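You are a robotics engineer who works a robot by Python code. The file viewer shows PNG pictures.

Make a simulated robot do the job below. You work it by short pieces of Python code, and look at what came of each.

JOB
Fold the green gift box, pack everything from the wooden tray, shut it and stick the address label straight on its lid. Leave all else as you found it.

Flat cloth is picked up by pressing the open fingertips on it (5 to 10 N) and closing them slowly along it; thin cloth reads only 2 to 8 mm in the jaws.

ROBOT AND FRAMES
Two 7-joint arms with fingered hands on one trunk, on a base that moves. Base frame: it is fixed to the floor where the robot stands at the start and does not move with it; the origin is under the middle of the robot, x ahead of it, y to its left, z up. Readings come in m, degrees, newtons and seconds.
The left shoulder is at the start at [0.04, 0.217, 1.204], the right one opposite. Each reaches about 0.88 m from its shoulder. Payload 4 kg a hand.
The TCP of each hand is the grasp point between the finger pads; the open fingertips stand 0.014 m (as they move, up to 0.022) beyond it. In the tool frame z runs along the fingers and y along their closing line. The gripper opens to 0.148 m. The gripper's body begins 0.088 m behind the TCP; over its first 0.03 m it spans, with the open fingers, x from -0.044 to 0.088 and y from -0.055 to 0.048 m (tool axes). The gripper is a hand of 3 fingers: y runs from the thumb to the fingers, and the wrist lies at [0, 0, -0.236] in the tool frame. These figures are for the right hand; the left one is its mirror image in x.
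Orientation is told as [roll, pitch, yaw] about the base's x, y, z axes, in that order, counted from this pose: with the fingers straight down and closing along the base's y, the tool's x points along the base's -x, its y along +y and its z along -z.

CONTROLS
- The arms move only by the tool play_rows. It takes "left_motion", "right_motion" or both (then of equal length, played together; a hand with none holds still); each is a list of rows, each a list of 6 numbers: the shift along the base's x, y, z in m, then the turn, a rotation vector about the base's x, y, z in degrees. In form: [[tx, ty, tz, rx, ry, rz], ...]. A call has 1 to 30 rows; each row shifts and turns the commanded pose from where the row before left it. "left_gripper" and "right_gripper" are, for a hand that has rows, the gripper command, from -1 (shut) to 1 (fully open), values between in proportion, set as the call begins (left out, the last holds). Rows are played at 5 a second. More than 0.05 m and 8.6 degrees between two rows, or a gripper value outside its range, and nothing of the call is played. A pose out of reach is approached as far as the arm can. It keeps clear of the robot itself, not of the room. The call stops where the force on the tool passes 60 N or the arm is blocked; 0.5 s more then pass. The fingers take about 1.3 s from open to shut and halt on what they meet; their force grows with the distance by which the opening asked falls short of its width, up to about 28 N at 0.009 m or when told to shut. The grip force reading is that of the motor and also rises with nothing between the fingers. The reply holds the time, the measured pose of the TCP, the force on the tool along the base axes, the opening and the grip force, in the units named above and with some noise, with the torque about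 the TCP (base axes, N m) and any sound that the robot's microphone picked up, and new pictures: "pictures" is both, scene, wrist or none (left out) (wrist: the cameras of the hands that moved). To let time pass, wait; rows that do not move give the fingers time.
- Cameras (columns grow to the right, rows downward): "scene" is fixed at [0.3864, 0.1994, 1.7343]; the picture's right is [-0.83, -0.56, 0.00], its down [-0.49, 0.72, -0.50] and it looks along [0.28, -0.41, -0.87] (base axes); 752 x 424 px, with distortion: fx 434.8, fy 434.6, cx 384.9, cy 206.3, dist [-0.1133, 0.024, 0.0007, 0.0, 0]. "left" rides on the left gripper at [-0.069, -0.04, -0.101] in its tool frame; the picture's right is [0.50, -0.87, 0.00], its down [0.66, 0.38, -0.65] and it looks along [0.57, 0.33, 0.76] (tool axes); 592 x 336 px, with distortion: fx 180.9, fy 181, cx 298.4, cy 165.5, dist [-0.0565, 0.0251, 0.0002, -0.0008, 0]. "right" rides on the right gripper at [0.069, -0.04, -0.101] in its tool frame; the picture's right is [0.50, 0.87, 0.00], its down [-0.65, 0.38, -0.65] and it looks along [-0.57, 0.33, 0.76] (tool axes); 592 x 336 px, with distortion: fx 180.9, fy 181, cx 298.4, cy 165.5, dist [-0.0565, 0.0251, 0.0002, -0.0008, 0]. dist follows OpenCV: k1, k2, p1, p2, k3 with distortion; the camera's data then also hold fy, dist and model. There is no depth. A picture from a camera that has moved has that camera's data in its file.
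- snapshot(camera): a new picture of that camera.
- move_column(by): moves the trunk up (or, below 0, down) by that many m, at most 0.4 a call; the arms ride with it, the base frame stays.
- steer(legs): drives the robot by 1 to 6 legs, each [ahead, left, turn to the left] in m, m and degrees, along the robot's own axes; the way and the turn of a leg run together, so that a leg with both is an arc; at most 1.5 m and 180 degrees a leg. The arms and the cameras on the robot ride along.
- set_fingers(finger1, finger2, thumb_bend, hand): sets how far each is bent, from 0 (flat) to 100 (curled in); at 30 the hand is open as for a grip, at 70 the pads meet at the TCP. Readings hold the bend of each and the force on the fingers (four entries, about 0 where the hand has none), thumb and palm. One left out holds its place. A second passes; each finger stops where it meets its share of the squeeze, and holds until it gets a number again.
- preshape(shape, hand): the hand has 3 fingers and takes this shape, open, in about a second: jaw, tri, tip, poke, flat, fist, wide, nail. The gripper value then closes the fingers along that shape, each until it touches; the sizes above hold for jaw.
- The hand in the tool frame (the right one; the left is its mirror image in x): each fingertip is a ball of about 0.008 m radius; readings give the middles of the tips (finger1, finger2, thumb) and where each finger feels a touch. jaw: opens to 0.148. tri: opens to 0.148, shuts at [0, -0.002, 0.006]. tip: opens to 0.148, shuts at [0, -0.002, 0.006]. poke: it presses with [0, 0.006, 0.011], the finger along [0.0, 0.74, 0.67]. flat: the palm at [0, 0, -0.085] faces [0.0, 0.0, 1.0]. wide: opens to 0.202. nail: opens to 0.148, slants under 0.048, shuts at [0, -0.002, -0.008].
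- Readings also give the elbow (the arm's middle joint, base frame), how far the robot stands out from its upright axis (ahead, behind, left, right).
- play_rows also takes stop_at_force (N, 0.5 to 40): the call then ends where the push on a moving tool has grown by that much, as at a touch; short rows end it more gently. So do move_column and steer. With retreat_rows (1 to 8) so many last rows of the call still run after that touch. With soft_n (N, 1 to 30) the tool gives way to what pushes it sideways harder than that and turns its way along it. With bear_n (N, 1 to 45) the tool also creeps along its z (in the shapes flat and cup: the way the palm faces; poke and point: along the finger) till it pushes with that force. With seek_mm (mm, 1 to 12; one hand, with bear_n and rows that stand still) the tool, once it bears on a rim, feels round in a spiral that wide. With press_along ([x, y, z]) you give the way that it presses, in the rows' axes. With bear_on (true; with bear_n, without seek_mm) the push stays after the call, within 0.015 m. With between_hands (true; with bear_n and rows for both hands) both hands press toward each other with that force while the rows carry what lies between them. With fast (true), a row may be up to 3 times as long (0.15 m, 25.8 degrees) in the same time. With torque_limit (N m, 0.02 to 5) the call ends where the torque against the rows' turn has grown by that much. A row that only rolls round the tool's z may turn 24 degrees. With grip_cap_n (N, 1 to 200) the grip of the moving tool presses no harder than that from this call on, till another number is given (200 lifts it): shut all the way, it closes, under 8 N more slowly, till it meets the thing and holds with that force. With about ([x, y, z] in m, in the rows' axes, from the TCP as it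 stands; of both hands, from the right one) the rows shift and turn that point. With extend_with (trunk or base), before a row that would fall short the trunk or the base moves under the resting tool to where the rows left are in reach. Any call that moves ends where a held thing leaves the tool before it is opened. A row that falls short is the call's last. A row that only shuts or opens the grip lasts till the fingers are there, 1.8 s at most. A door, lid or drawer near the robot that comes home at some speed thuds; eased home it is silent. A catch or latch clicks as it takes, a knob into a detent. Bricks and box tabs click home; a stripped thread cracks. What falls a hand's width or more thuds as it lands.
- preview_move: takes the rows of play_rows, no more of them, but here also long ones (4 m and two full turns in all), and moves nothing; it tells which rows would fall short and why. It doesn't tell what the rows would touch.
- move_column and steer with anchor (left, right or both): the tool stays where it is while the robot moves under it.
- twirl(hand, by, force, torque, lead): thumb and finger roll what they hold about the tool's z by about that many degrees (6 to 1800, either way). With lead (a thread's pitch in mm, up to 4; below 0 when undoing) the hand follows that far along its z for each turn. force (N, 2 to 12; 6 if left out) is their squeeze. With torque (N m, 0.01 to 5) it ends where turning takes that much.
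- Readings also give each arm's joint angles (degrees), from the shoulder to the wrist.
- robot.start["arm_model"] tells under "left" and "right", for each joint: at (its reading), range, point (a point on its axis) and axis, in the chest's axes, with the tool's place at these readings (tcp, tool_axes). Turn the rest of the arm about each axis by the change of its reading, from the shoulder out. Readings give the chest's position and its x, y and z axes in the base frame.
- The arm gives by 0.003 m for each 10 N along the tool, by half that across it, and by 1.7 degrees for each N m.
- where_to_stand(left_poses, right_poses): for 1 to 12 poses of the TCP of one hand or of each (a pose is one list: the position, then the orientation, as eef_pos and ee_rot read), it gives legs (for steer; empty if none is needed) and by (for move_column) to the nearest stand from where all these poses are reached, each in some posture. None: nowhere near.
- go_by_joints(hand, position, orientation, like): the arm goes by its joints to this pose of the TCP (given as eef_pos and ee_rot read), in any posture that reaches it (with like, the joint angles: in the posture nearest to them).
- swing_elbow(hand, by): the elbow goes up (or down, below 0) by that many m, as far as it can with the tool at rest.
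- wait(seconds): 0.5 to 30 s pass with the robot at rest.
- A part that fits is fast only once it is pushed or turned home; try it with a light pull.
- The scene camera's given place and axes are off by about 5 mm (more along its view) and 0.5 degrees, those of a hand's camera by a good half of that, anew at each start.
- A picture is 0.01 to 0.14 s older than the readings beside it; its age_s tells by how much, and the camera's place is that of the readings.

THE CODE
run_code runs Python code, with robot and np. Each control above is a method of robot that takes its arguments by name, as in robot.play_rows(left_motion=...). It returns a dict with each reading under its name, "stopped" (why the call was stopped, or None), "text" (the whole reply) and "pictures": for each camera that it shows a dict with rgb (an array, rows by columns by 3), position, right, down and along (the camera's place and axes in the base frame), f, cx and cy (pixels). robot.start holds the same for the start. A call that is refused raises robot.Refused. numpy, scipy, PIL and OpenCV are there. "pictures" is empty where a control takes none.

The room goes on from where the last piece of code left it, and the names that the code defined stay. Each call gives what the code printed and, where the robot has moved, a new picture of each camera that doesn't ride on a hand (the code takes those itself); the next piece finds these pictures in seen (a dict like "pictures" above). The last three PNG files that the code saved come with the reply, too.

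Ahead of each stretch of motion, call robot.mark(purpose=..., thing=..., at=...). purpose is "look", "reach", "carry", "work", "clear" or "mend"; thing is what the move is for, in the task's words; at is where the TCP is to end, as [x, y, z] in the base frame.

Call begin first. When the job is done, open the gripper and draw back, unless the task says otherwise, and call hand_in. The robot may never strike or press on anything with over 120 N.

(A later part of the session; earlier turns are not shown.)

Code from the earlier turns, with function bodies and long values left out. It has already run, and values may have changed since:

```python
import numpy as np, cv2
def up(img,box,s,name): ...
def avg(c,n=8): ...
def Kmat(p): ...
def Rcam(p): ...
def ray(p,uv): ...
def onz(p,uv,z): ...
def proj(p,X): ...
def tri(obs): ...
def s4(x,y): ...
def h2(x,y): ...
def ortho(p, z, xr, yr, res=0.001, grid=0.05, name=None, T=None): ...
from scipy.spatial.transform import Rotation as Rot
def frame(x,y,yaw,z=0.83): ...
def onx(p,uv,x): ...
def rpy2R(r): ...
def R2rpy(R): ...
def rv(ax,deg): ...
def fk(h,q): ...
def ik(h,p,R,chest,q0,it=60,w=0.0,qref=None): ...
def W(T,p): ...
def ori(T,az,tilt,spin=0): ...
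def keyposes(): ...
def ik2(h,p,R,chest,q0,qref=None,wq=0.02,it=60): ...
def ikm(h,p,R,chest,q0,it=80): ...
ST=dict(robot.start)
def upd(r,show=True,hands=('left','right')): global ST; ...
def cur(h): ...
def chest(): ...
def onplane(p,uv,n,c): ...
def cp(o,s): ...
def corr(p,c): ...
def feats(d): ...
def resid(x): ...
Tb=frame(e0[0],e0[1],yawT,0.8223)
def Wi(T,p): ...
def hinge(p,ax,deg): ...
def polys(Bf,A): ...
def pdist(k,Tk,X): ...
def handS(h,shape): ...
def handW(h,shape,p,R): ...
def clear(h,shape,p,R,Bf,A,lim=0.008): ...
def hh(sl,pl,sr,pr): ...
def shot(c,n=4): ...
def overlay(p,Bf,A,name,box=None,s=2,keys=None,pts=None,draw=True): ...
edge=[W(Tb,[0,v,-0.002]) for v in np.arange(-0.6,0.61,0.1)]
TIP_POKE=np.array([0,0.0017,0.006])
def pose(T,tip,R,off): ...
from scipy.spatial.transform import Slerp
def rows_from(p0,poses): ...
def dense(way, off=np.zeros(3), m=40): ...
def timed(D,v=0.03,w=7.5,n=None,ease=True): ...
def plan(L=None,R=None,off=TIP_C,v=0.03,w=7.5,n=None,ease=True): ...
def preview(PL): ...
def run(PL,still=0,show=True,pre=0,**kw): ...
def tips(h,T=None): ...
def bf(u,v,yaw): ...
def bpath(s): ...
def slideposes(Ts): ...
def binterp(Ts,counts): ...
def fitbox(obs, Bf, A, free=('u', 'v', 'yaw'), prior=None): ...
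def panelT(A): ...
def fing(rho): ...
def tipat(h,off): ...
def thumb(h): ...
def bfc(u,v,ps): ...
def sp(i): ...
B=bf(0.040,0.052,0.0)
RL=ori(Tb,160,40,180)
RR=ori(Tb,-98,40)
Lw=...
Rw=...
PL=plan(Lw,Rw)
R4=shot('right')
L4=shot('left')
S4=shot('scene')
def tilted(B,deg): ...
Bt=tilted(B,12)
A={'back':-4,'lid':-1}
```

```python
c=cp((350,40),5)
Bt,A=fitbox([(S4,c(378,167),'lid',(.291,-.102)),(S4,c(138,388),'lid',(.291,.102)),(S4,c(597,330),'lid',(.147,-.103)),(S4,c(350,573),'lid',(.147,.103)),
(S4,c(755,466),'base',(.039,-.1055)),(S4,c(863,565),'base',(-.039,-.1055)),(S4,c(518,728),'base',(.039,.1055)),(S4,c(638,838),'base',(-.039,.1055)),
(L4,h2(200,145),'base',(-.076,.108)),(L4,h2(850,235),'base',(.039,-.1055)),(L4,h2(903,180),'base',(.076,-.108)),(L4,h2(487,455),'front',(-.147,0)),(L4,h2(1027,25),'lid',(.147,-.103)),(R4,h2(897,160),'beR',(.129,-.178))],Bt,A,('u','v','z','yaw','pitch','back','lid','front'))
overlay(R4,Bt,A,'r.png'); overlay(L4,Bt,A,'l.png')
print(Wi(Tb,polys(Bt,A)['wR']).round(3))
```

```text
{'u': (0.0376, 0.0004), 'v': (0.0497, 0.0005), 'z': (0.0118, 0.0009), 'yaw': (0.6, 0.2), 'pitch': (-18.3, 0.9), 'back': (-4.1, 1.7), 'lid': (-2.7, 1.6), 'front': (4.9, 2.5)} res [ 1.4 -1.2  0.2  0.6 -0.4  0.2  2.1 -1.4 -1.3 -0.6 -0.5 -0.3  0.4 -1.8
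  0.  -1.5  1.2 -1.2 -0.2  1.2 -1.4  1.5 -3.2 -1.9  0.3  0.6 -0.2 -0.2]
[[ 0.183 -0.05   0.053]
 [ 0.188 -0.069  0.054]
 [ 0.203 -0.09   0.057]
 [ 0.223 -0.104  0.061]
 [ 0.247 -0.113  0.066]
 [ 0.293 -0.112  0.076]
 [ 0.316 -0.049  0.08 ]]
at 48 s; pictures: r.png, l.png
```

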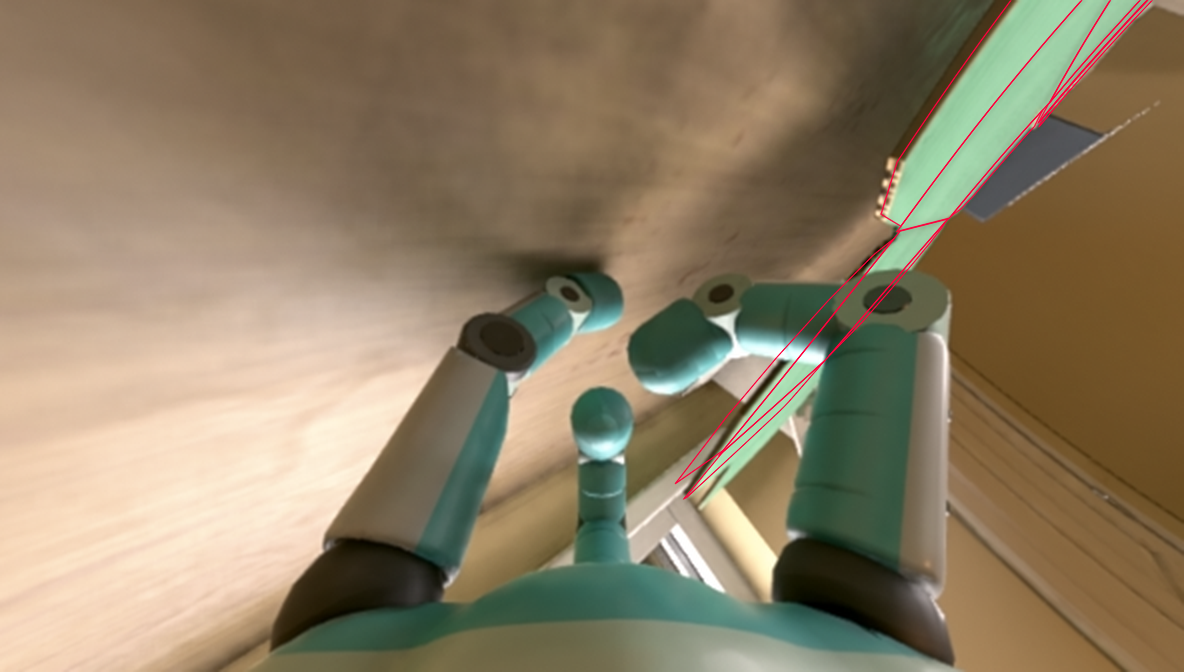

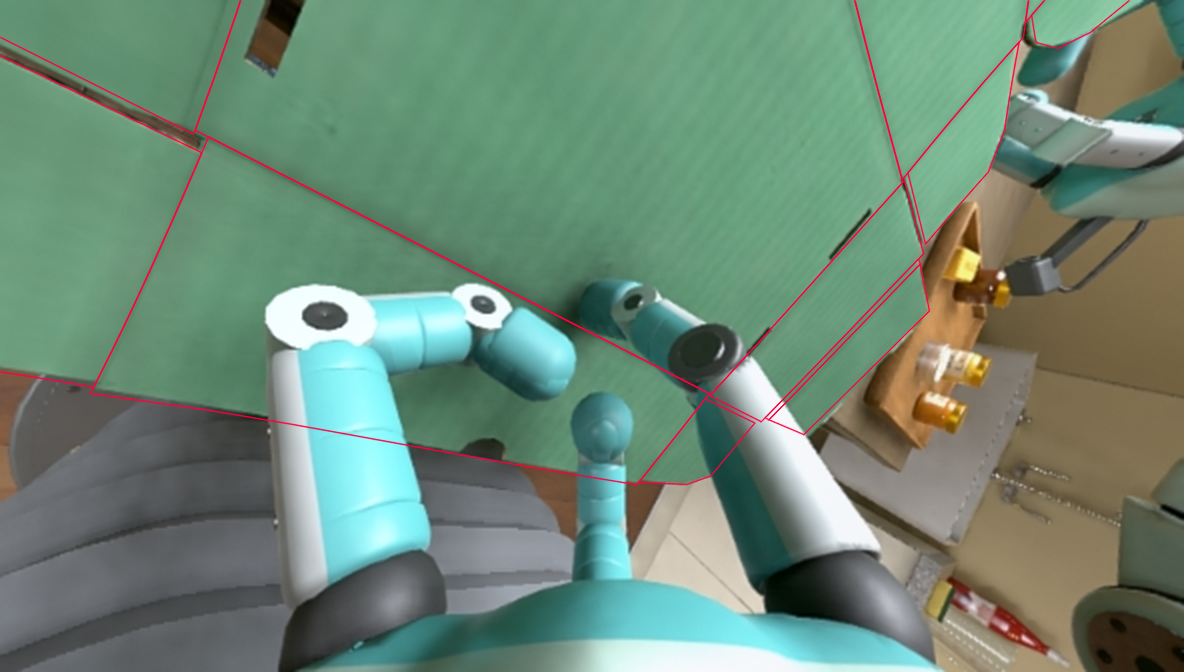

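```python
B=bf(0.040,0.050,0.5)
RR=ori(Tb,-92,72)
def arcb(th,r,v,off=0.010): # tip centre behind back wall plane at fold angle th
    t=np.radians(th); return [0.074+r*np.cos(t)+off*np.sin(t),v,-0.001+r*np.sin(t)-off*np.cos(t)]
t0=arcb(20,0.158,-0.150); print(t0)
Rw=[pose(B,[0.218,-0.178,0.03],ori(Tb,-95,60),TIP_POKE),pose(B,t0,RR,TIP_POKE)]
PL=plan(None,Rw); preview(PL)
for i,x in enumerate(PL['right']): print(i,clear('right','poke',*x,Bt,A,0.006))
print(clear('right','poke',*Rw[-1],B,{'back':20},0.008), clear('right','poke',*Rw[-1],tilted(B,12),{},0.008))
RL=ori(Tb,160,48,180); hold=pose(B,[0.008,-0.03,0.008],RL,TIP_POKE)
for th in [0,110,120,130,140]: print(th,clear('left','poke',*hold,B,{'back':th},0.012))
```

```text
[np.float64(0.22589163551743022), -0.15, np.float64(0.043642256437596574)]
right hand would fall short: row 5, 6 (row 5: the arm is stretched; short by 0.011 m and 4.0 degrees; the last pose is in reach with the trunk moved by -0.05 m; with extend_with the robot looks for a place from which the rows are in reach)
right fingertips at the last pose, as now bent (base frame): [[0.709, -0.659, 0.888], [0.742, -0.663, 0.887], [0.73, -0.627, 0.867]]
0 []
1 []
2 []
3 []
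4 []
5 [(4, 'wR', 'f13'), (4, 'wR', 'f23')]
[(1, 'wR', 'thtip'), (3, 'wR', 'th3'), (4, 'wR', 'f23')] [(3, 'wR', 'thtip'), (4, 'wR', 'f23'), (5, 'wR', 'th3')]
0 [(0, 'base', 'thtip'), (3, 'table', 'thtip'), (6, 'base', 'th3'), (7, 'base', 'f12'), (7, 'base', 'f13'), (7, 'base', 'f22'), (7, 'base', 'f23')]
110 [(0, 'base', 'thtip'), (3, 'table', 'thtip'), (6, 'base', 'th3'), (7, 'base', 'f12'), (7, 'base', 'f13'), (7, 'base', 'f22'), (7, 'base', 'f23')]
120 [(0, 'base', 'thtip'), (3, 'lid', 'cam'), (3, 'table', 'thtip'), (6, 'base', 'th3'), (7, 'base', 'f12'), (7, 'base', 'f13'), (7, 'base', 'f22'), (7, 'base', 'f23')]
130 [(-11, 'lid', 'cam'), (-2, 'tuck', 'wrist'), (0, 'base', 'thtip'), (3, 'table', 'thtip'), (5, 'lid', 'palm'), (6, 'base', 'th3'), (6, 'lid', 'th1'), (7, 'base', 'f12'), (7, 'base', 'f13'), (7, 'base', 'f22'), (7, 'base', 'f23'), (8, 'lid', 'th2')]
140 [(-50, 'tuck', 'wrist'), (-18, 'lid', 'neck'), (-18, 'lid', 'palm'), (-18, 'tuck', 'neck'), (-13, 'lid', 'wrist'), (-10, 'lid', 'th1'), (-9, 'lid', 'th2'), (0, 'base', 'thtip'), (1, 'lid', 'cam'), (2, 'tuck', 'palm'), (3, 'table', 'thtip'), (6, 'back', 'th2'), (6, 'base', 'th3'), (7, 'base', 'f12'), (7, 'base', 'f13'), (7, 'base', 'f22'), (7, 'base', 'f23'), (11, 'back', 'th3'), (12, 'lid', 'th3')]
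at 48 s; pictures: scene
```

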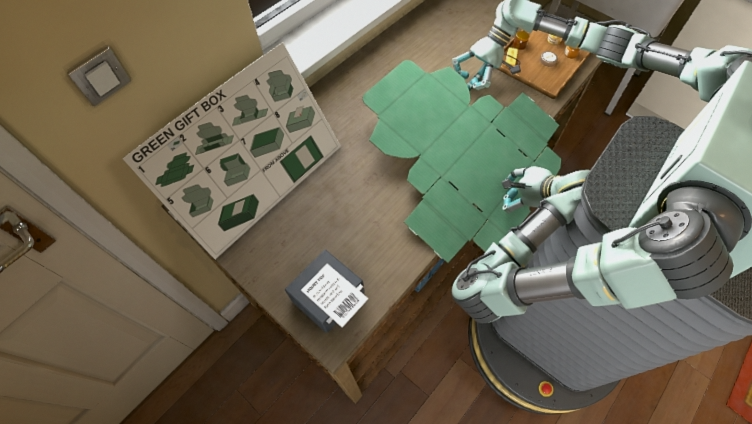

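```python
RR=ori(Tb,-104,68)
t0=arcb(20,0.150,-0.149)
Rw=[pose(B,[0.212,-0.178,0.028],ori(Tb,-102,56),TIP_POKE),pose(B,t0,RR,TIP_POKE)]
PL=plan(None,Rw); preview(PL)
for i,x in enumerate(PL['right']): print(i,clear('right','poke',*x,Bt,A,0.006))
print(clear('right','poke',*Rw[-1],B,{'back':20},0.008))
robot.mark(purpose='reach',thing='green gift box',at=Rw[-1][0].tolist())
r=run(PL); print(tips('right',B))
RL=ori(Tb,160,46,180)
Lw=[(cur('left')[0]+[0,0,0.014],cur('left')[1]),pose(B,[-0.03,-0.015,0.028],RL,TIP_POKE),pose(B,[0.004,-0.03,0.024],RL,TIP_POKE)]
robot.mark(purpose='reach',thing='green gift box',at=Lw[-1][0].tolist())
r=run(plan(Lw,None,v=0.018)); print(tips('left',B))
R4=shot('right'); L4=shot('left'); Bt=tilted(B,11.5)
overlay(R4,Bt,{},'r.png'); overlay(L4,Bt,{},'l.png');
```

```text
every row is in reach
right fingertips at the last pose, as now bent (base frame): [[0.696, -0.651, 0.887], [0.727, -0.661, 0.887], [0.722, -0.626, 0.864]]
0 []
1 []
2 []
3 []
4 [(0, 'wR', 'f13'), (5, 'wR', 'f23'), (6, 'wR', 'f1tip')]
[(1, 'wR', 'thtip'), (2, 'wR', 'th3'), (6, 'wR', 'f23')]
t 49.6 stopped: None
  left tbl [-0.0282  0.0528  0.0074] rot [-39.9, 0.1, 63.7] F [-0.8, 2.4, 5.6] gap 0.0001 ff [0.1, 0.1, 0.0, 0.1, 5.4, 0.0] q [  35   22  -84  139   47 -130  -64]
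  right tbl [ 0.257  -0.1035  0.0421] rot [67.7, 0.3, -20.4] F [0.0, 0.1, -0.1] gap 0.0 ff [0.1, 0.1, 0.0, 0.1, 0.0, 0.0] q [ 45  26 -31  54 130 -84 -59]
  > left_touch: [-, -, [-0.0049, 0.0008, 0.0152]]
  > right joints allow a turn about the tool's z of: [250.0, -120.0]
[[ 0.1934 -0.1775  0.063 ]
 [ 0.2253 -0.1846  0.0623]
 [ 0.2176 -0.1497  0.0396]]
t 51.6 stopped: None
  left tbl [0.0425 0.0222 0.0251] rot [-45.9, 0.1, 63.9] F [0.2, -0.8, -0.1] gap 0.0001 ff [0.0, 0.1, 0.1, 0.0, 0.0, 0.1] q [  43   20  -84  130   42 -118  -70]
  right tbl [ 0.2572 -0.1037  0.0416] rot [67.7, 0.3, -20.4] F [0.7, 0.1, -1.2] gap 0.0 ff [0.0, 0.1, 0.1, 0.0, 0.4, 0.0] q [ 45  26 -31  54 130 -84 -59]
  > right_touch: [-, -, [0.001, 0.0065, 0.0041]]
  > left joints allow a turn about the tool's z of: [170.0, -100.0]
[[-0.0209 -0.0026  0.0409]
 [-0.0307 -0.0325  0.0411]
 [ 0.006  -0.0293  0.0214]]
at 52 s; pictures: scene, r.png, l.png
```

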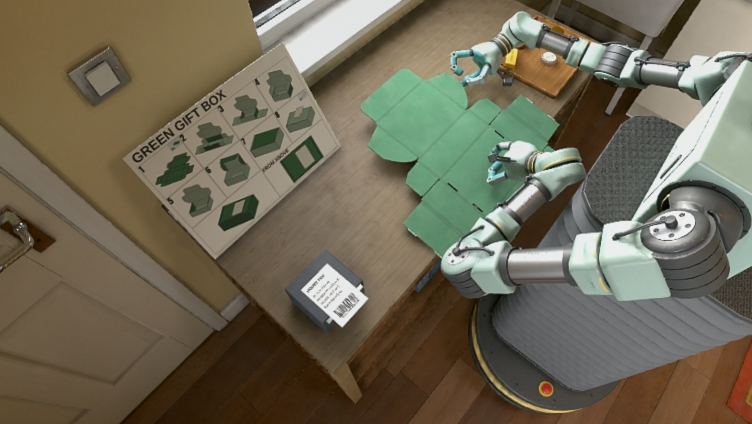

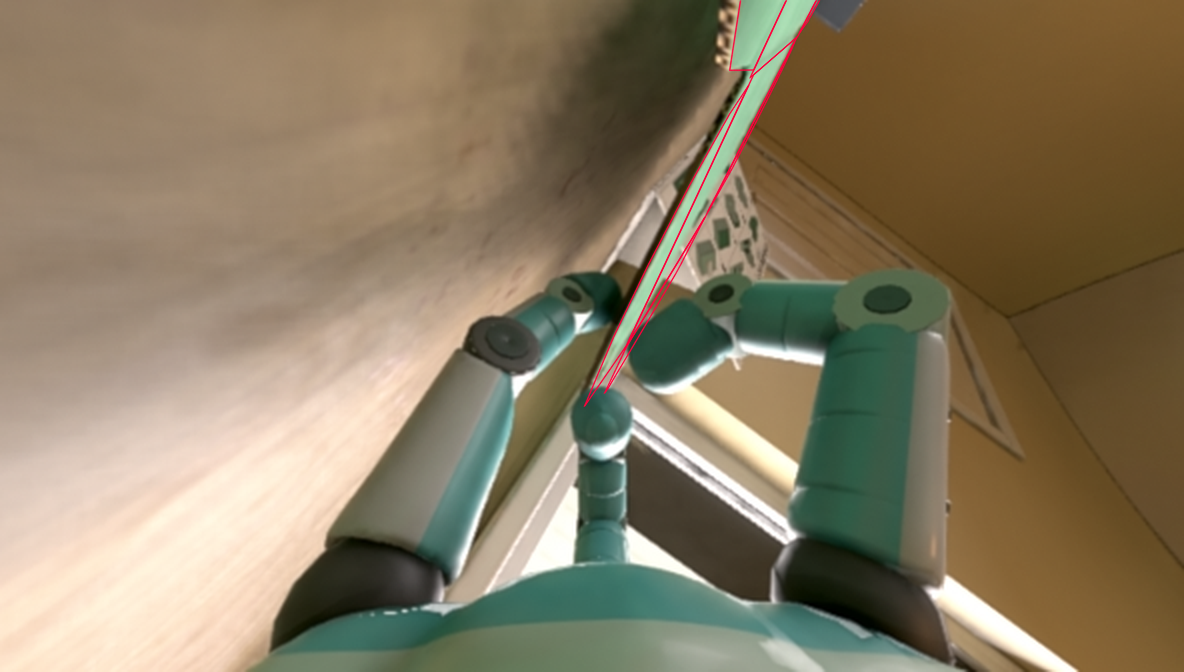

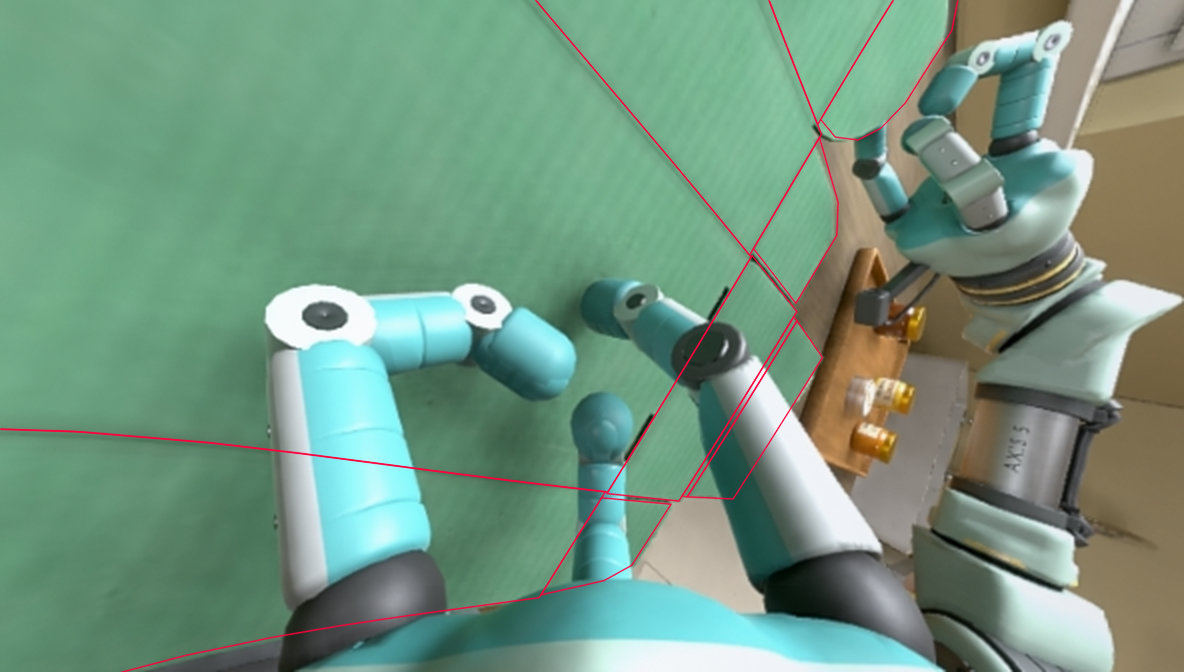

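```python
robot.mark(purpose='work',thing='green gift box',at=(cur('left')[0]+[0,0,-0.014]).tolist())
r=upd(robot.play_rows(left_motion=[[0,0,-0.003,0,0,0]]*3+[[0]*6]*4,bear_n=12,press_along=[0,0,-1]))
print(tips('left',B),tips('right',B))
R4=shot('right'); L4=shot('left'); A={'back':19}
overlay(R4,B,A,'r.png'); overlay(L4,B,A,'l.png');
```

```text
t 53.5 stopped: None
  left tbl [0.0441 0.0208 0.0093] rot [-46.5, -0.1, 63.8] F [-0.8, 0.4, 12.9] gap 0.0001 ff [0.1, 0.1, 0.0, 0.1, 12.6, 0.0] q [  42   20  -86  128   37 -114  -70]
  right tbl [ 0.2562 -0.1035  0.0423] rot [67.7, 0.3, -20.4] F [-0.1, 0.0, -2.8] gap 0.0 ff [0.1, 0.0, 0.0, 0.0, 2.2, 0.0] q [ 45  26 -31  53 130 -84 -59]
  > left_mean force: [-1.54, 1.13, 10.13]
  > left_touch: [-, -, [-0.0003, -0.0006, 0.0167]]
  > right_mean force: [-0.57, 0.12, -2.24]
  > right_touch: [-, -, [0.0021, 0.0062, 0.0041]]
  > left joints allow a turn about the tool's z of: [160.0, -110.0]
[[-0.0194 -0.004   0.0248]
 [-0.0292 -0.0339  0.0249]
 [ 0.0093 -0.0311  0.0053]] [[ 0.1925 -0.1775  0.0632]
 [ 0.2245 -0.1846  0.0625]
 [ 0.2155 -0.1499  0.0399]]
at 54 s; pictures: scene, r.png, l.png
```

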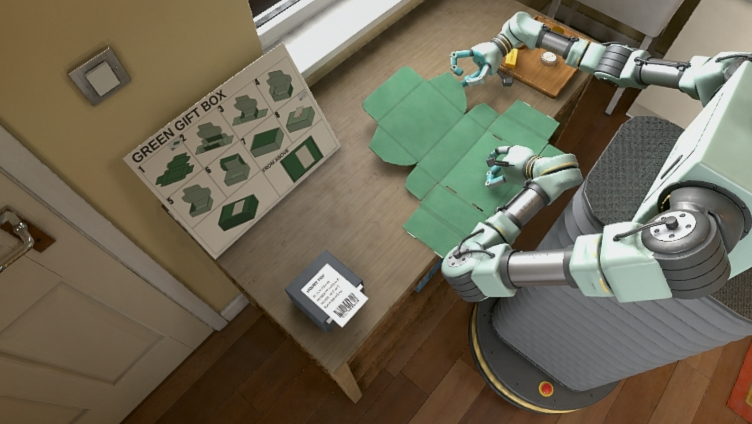

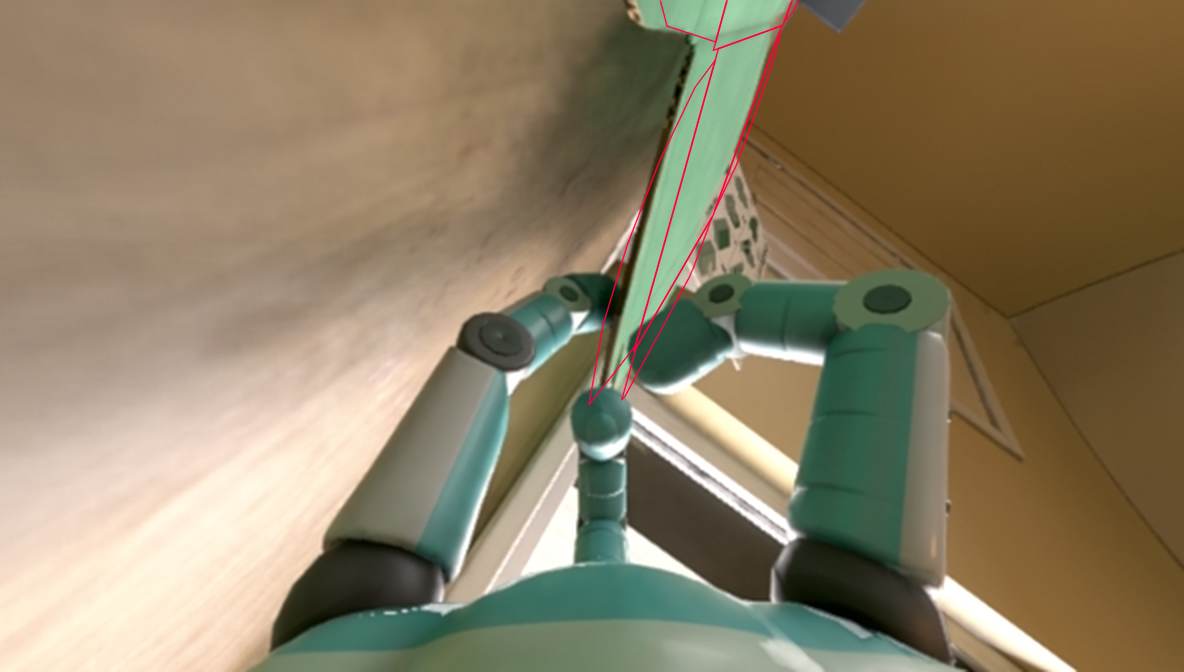

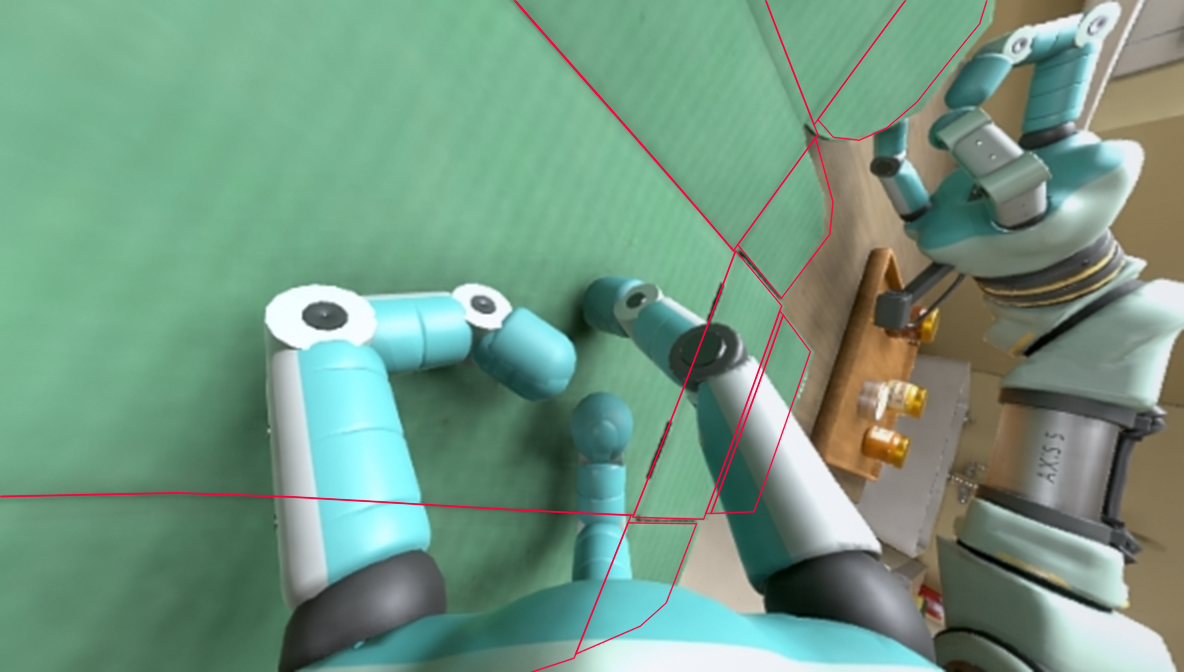

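```python
def ikpath(h,poses,q=None):
    q=np.array(ST[h+'_joint angles']) if q is None else q; out=[]
    for p,R in poses:
        q,e,er,pts=ik2(h,p,R,chest(),q,wq=0.01); out.append((q.round().astype(int),round(e,3),round(er)))
    return out
key=[(30,0.150,-0.148,-100,76),(42,0.148,-0.145,-92,84),(56,0.145,-0.140,-84,88),(72,0.14,-0.132,-74,88),(90,0.135,-0.122,-68,84),(108,0.13,-0.115,-66,76),(125,0.13,-0.112,-66,68)]
Rw=[pose(B,arcb(th,r_,v),ori(Tb,az,ti),TIP_POKE) for th,r_,v,az,ti in key]
for k,x,q in zip(key,Rw,ikpath('right',Rw)): print(k,clear('right','poke',*x,B,{'back':k[0]-5,'lid':5,'wR':8},0.008),q)
PL=plan(None,Rw[:3],v=0.018); preview(PL)
robot.mark(purpose='work',thing='green gift box',at=Rw[-1][0].tolist())
r=run(PL,still=2)
print(tips('left',B),tips('right',B))
R4=shot('right'); L4=shot('left'); A={'back':51,'lid':5,'wR':8}
overlay(R4,B,A,'r.png'); overlay(L4,B,A,'l.png');
```

```text
(30, 0.15, -0.148, -100, 76) [(1, 'wR', 'thtip'), (4, 'wR', 'th3'), (6, 'wR', 'f23')] (array([ 47,  24, -27,  44, 140, -94, -64]), np.float64(0.0), 0)
(42, 0.148, -0.145, -92, 84) [(1, 'wR', 'thtip'), (4, 'wR', 'th3')] (array([  52,   20,  -22,   30,  151, -114,  -63]), np.float64(0.0), 0)
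(56, 0.145, -0.14, -84, 88) [(0, 'wR', 'thtip'), (3, 'wR', 'th3'), (5, 'wR', 'f13'), (5, 'wR', 'f1tip')] (array([  53,   18,  -20,   28,  159, -128,  -55]), np.float64(0.0), 0)
(72, 0.14, -0.132, -74, 88) [(-3, 'wR', 'f13'), (-1, 'wR', 'thtip'), (0, 'wR', 'f1tip'), (2, 'wR', 'th3')] (array([  51,   15,   -6,   34,  163, -151,  -33]), np.float64(0.0), 0)
(90, 0.135, -0.122, -68, 84) [(-8, 'wR', 'f13'), (-3, 'wR', 'thtip'), (0, 'wR', 'th3'), (2, 'wR', 'f12'), (3, 'wR', 'f1tip')] (array([  43,   18,  -13,   57,  163, -141,  -29]), np.float64(0.006), 2)
(108, 0.13, -0.115, -66, 76) [(-9, 'wR', 'f12'), (-8, 'wR', 'f13'), (-4, 'wR', 'thtip'), (-2, 'wR', 'th3'), (5, 'lid', 'thtip'), (5, 'wR', 'th2'), (7, 'wR', 'f1tip')] (array([  38,   20,  -13,   72,  163, -144,  -20]), np.float64(0.0), 0)
(125, 0.13, -0.112, -66, 68) [(-4, 'wR', 'thtip'), (-3, 'wR', 'th3'), (-2, 'wR', 'f12'), (-2, 'wR', 'f13'), (2, 'lid', 'thtip'), (2, 'wR', 'th2'), (7, 'lid', 'th3')] (array([  33,   22,  -13,   86,  156, -141,  -16]), np.float64(0.0), 0)
every row is in reach
right fingertips at the last pose, as now bent (base frame): [[0.654, -0.649, 0.946], [0.687, -0.648, 0.946], [0.67, -0.61, 0.936]]
t 55.6 stopped: None
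  left tbl [0.0443 0.0217 0.0101] rot [-46.6, -0.1, 63.9] F [0.6, 0.0, 11.3] gap 0.0001 ff [0.0, 0.1, 0.0, 0.1, 12.0, 0.0] q [  42   20  -86  128   37 -114  -70]
  right tbl [ 0.2081 -0.0955  0.1126] rot [88.1, -0.6, -0.2] F [2.1, -1.0, 0.5] gap 0.0 ff [0.0, 0.0, 0.1, 0.1, 2.3, 0.0] q [  52   19  -19   32  158 -127  -54]
  > left_mean force: [0.64, 0.11, 12.14]
  > left_touch: [-, -, [-0.0006, 0.0011, 0.0142]]
  > right_mean force: [1.56, -2.01, -0.6]
  > right_touch: [-, -, [0.0047, 0.004, 0.0101]]
  > right joints allow a turn about the tool's z of: [230.0, -140.0]
[[-0.0193 -0.0031  0.0256]
 [-0.029  -0.033   0.0256]
 [ 0.0091 -0.0301  0.0068]] [[ 0.1539 -0.181   0.1225]
 [ 0.1863 -0.1766  0.1228]
 [ 0.1659 -0.1401  0.1133]]
at 56 s; pictures: scene, r.png, l.png
```

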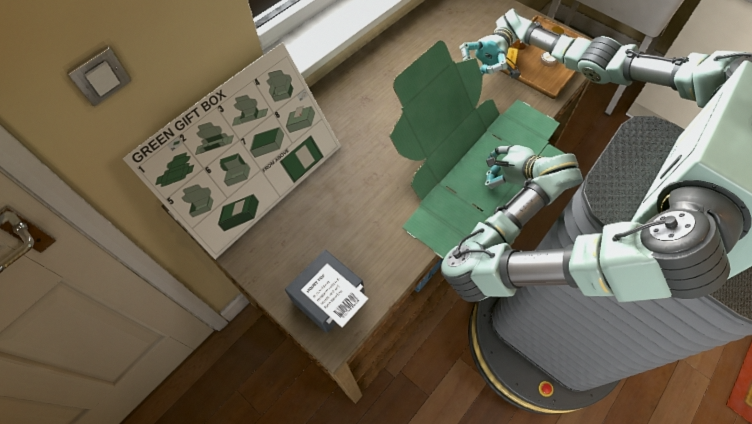

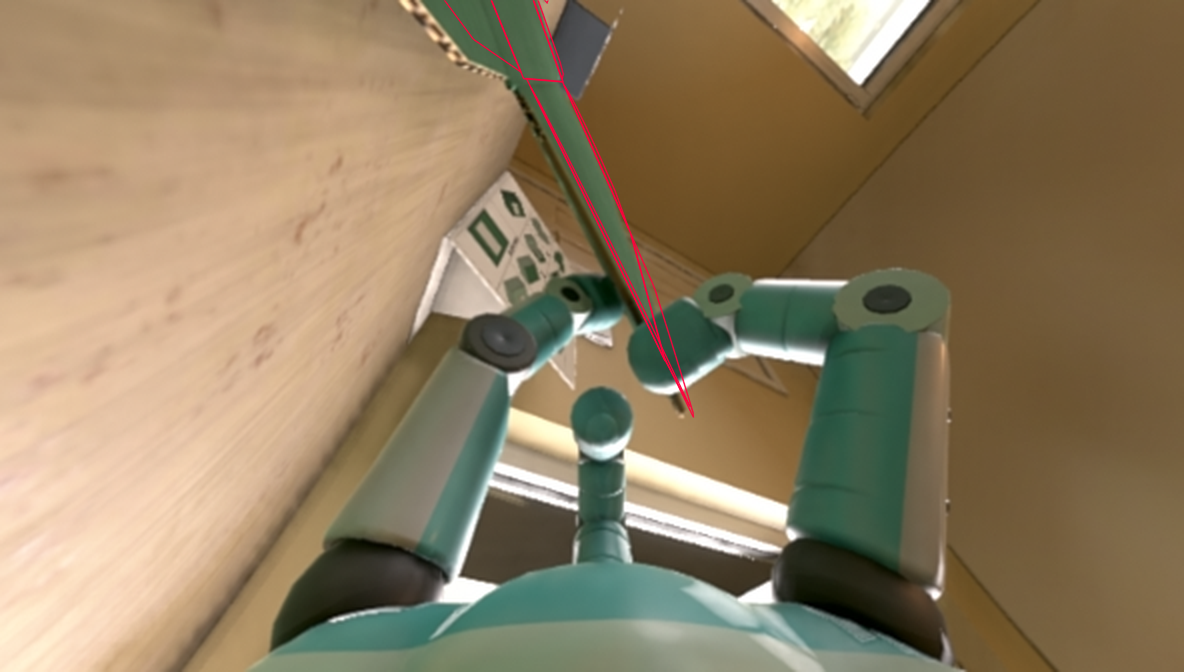

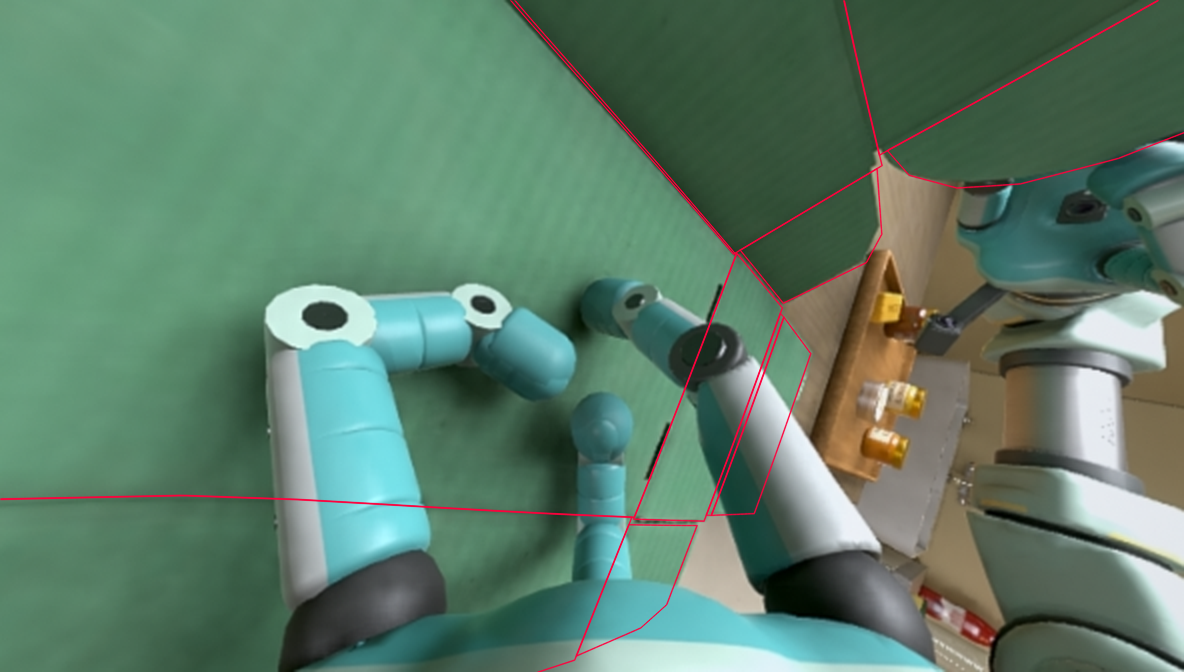

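```python
key=[(72,0.145,-0.142,-84,84),(90,0.145,-0.142,-82,80),(110,0.145,-0.142,-80,76)]
Rw=[pose(B,arcb(th,r_,v),ori(Tb,az,ti),TIP_POKE) for th,r_,v,az,ti in key]
for k,x,q in zip(key,Rw,ikpath('right',Rw)): print(k,clear('right','poke',*x,B,{'back':k[0]-5,'lid':5,'wR':6},0.008),q)
print(clear('left','poke',*cur('left'),B,{'back':106,'lid':6},0.02))
PL=plan(None,Rw,v=0.02); preview(PL)
robot.mark(purpose='work',thing='green gift box',at=Rw[-1][0].tolist())
r=run(PL,still=2)
print(tips('left',B),tips('right',B))
R4=shot('right'); L4=shot('left'); S4=shot('scene'); A={'back':105,'lid':5,'wR':6}
overlay(R4,B,A,'r.png'); overlay(L4,B,A,'l.png'); overlay(S4,B,A,'s.png',(380,20,620,270),4);
```

```text
(72, 0.145, -0.142, -84, 84) [(-1, 'wR', 'thtip'), (1, 'wR', 'th3'), (6, 'wR', 'f1tip'), (7, 'wR', 'f13'), (7, 'wR', 'th2')] (array([  42,   25,  -18,   58,  154, -117,  -45]), np.float64(0.0), 0)
(90, 0.145, -0.142, -82, 80) [(-1, 'wR', 'thtip'), (0, 'wR', 'th3'), (4, 'wR', 'f13'), (4, 'wR', 'th2'), (5, 'wR', 'f1tip')] (array([  36,   29,  -16,   75,  152, -114,  -38]), np.float64(0.0), 0)
(110, 0.145, -0.142, -80, 76) [(-1, 'wR', 'th3'), (-1, 'wR', 'thtip'), (1, 'wR', 'f13'), (1, 'wR', 'th2'), (7, 'wR', 'f1tip'), (8, 'wR', 'f12')] (array([  30,   32,  -15,   88,  150, -112,  -34]), np.float64(0.0), 0)
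[(-3, 'base', 'thtip'), (-1, 'table', 'thtip'), (3, 'base', 'th3'), (5, 'base', 'f12'), (5, 'base', 'f13'), (5, 'base', 'f22'), (5, 'base', 'f23'), (11, 'front', 'f22'), (17, 'base', 'f11'), (17, 'base', 'f1tip'), (17, 'base', 'f21'), (17, 'base', 'f2tip'), (17, 'front', 'f21')]
every row is in reach
right fingertips at the last pose, as now bent (base frame): [[0.525, -0.635, 0.979], [0.557, -0.632, 0.978], [0.538, -0.598, 0.961]]
t 57.9 stopped: None
  left tbl [0.0447 0.0214 0.0101] rot [-46.6, -0.1, 63.9] F [0.9, -0.5, 12.4] gap 0.0001 ff [0.1, 0.0, 0.0, 0.1, 12.0, 0.0] q [  43   20  -86  128   37 -114  -70]
  right tbl [ 0.0769 -0.099   0.1396] rot [75.9, 0.3, 3.1] F [1.9, -0.7, 0.0] gap 0.0 ff [0.0, 0.0, 0.0, 0.0, 1.5, 0.0] q [  29   31  -12   91  149 -114  -30]
  > left_mean force: [1.97, -0.39, 11.71]
  > left_touch: [-, -, [0.0001, 0.0013, 0.0149]]
  > right_mean force: [1.5, 0.15, 0.12]
  > right_touch: [-, -, [0.0078, -0.0182, -0.0055]]
  > right joints allow a turn about the tool's z of: [230.0, -180.0]
[[-0.0189 -0.0034  0.0256]
 [-0.0287 -0.0333  0.0256]
 [ 0.0092 -0.0304  0.005 ]] [[ 0.0244 -0.1811  0.1564]
 [ 0.0565 -0.1749  0.1559]
 [ 0.035  -0.1443  0.1389]]
at 58 s; pictures: scene, r.png, l.png, s.png
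```

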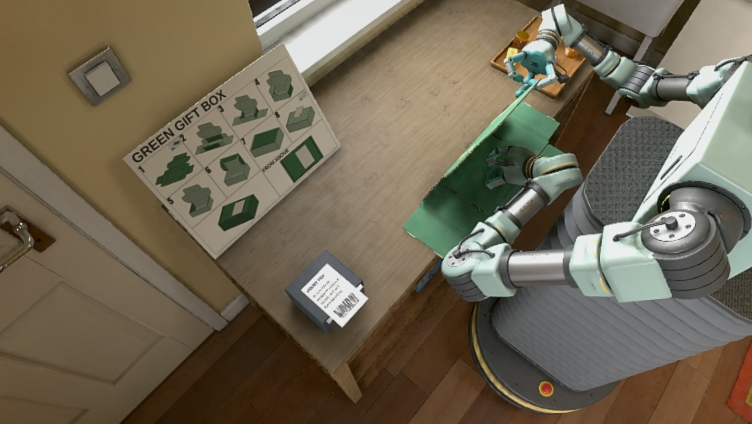

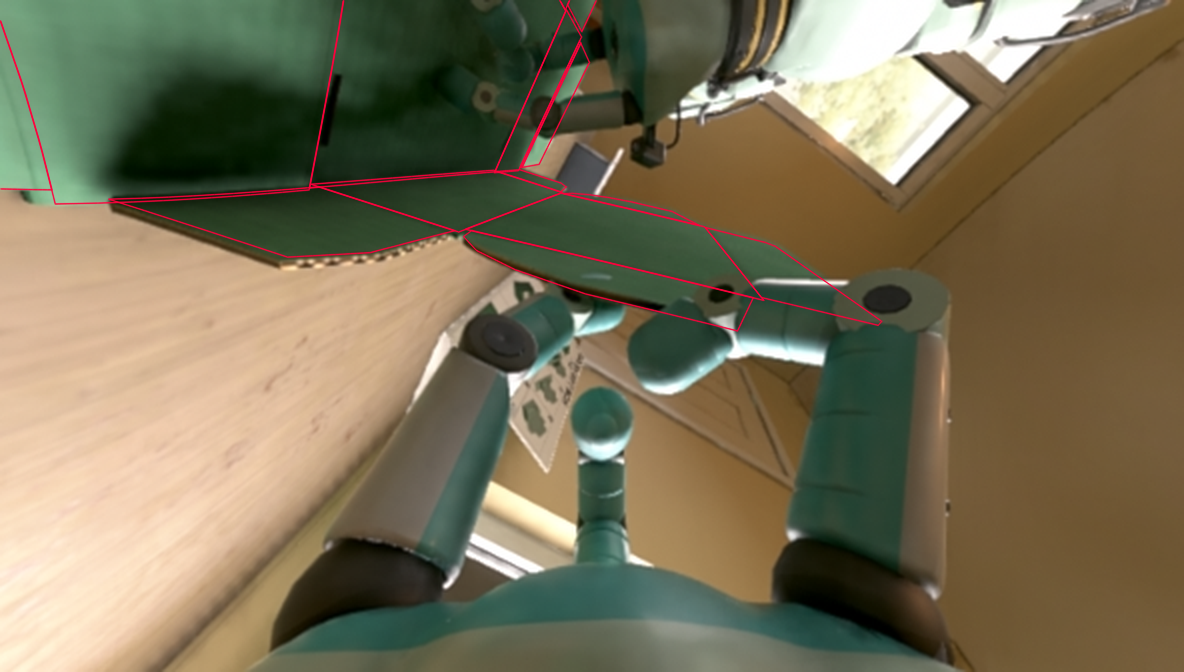

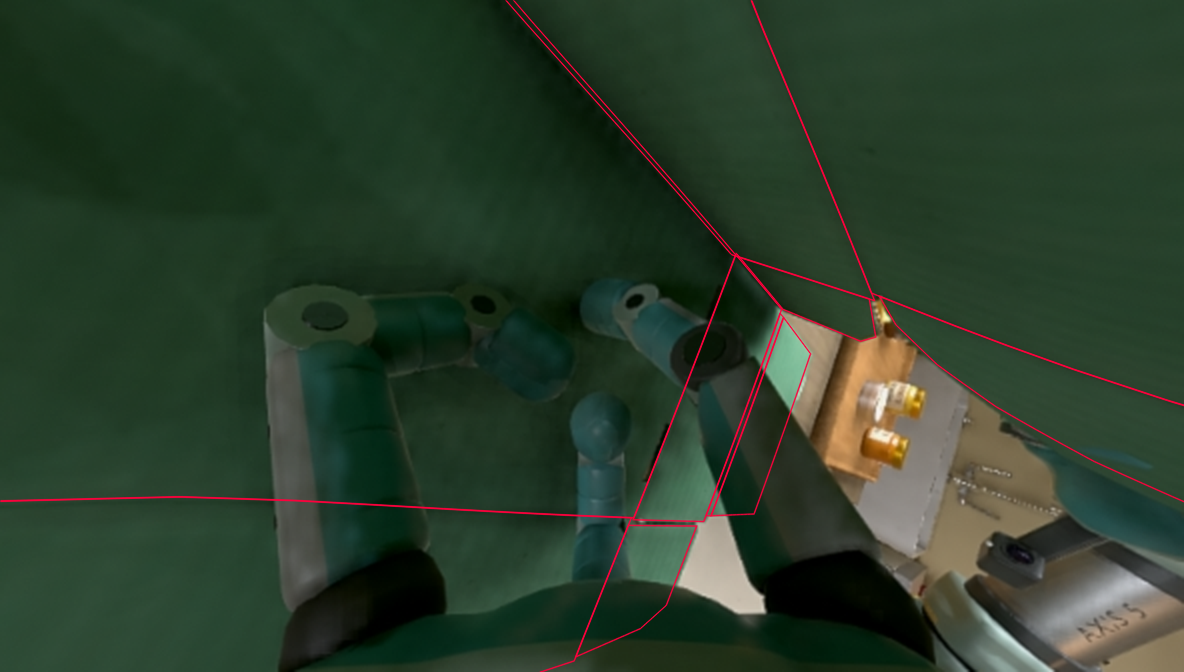

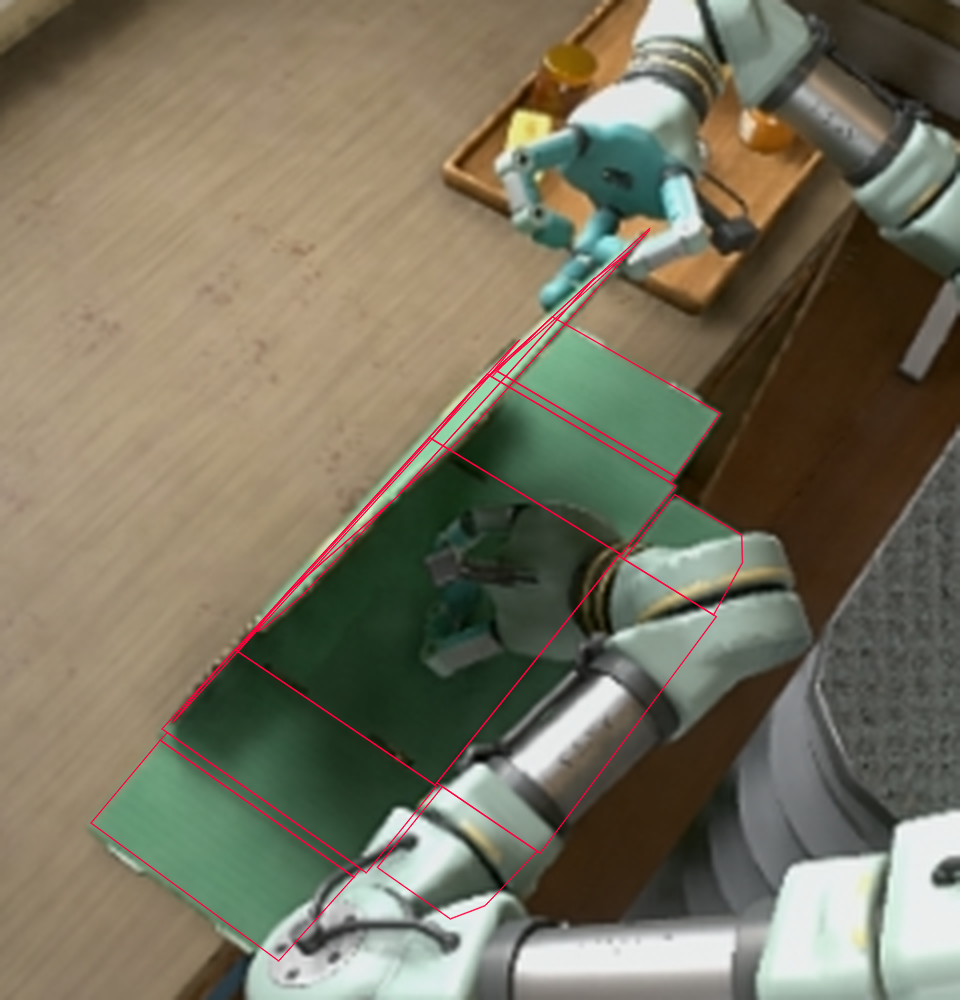

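```python
Rw=[pose(B,arcb(95,0.145,-0.143),ori(Tb,-80,76),TIP_POKE),pose(B,arcb(80,0.143,-0.146),ori(Tb,-80,76),TIP_POKE)]
robot.mark(purpose='clear',thing='green gift box',at=Rw[-1][0].tolist())
r=run(plan(None,Rw,v=0.025),still=2)
R4=shot('right'); L4=shot('left'); S4=shot('scene'); A={'back':90,'lid':0,'wR':0}
overlay(R4,B,A,'r.png'); overlay(L4,B,A,'l.png'); overlay(S4,B,A,'s.png',(380,20,620,270),4);
```

```text
t 60.2 stopped: None
  left tbl [0.0447 0.0214 0.0102] rot [-46.7, 0.0, 63.7] F [1.3, -1.9, 13.0] gap 0.0001 ff [0.1, 0.0, 0.0, 0.1, 11.9, 0.1] q [  42   20  -86  128   37 -114  -70]
  right tbl [ 0.1507 -0.0988  0.1374] rot [76.2, 0.0, 3.7] F [0.7, 0.9, -1.4] gap 0.0 ff [0.0, 0.1, 0.0, 0.0, 0.6, 0.1] q [  42   26  -18   68  151 -121  -36]
  > left_mean force: [0.82, -0.73, 12.7]
  > left_touch: [-, -, [0.0001, 0.0004, 0.0153]]
  > right_mean force: [1.1, -0.03, 0.22]
  > right_touch: [-, -, [0.0069, 0.0015, 0.0069]]
  > right joints allow a turn about the tool's z of: [230.0, -170.0]
at 60 s; pictures: scene, r.png, l.png, s.png
```

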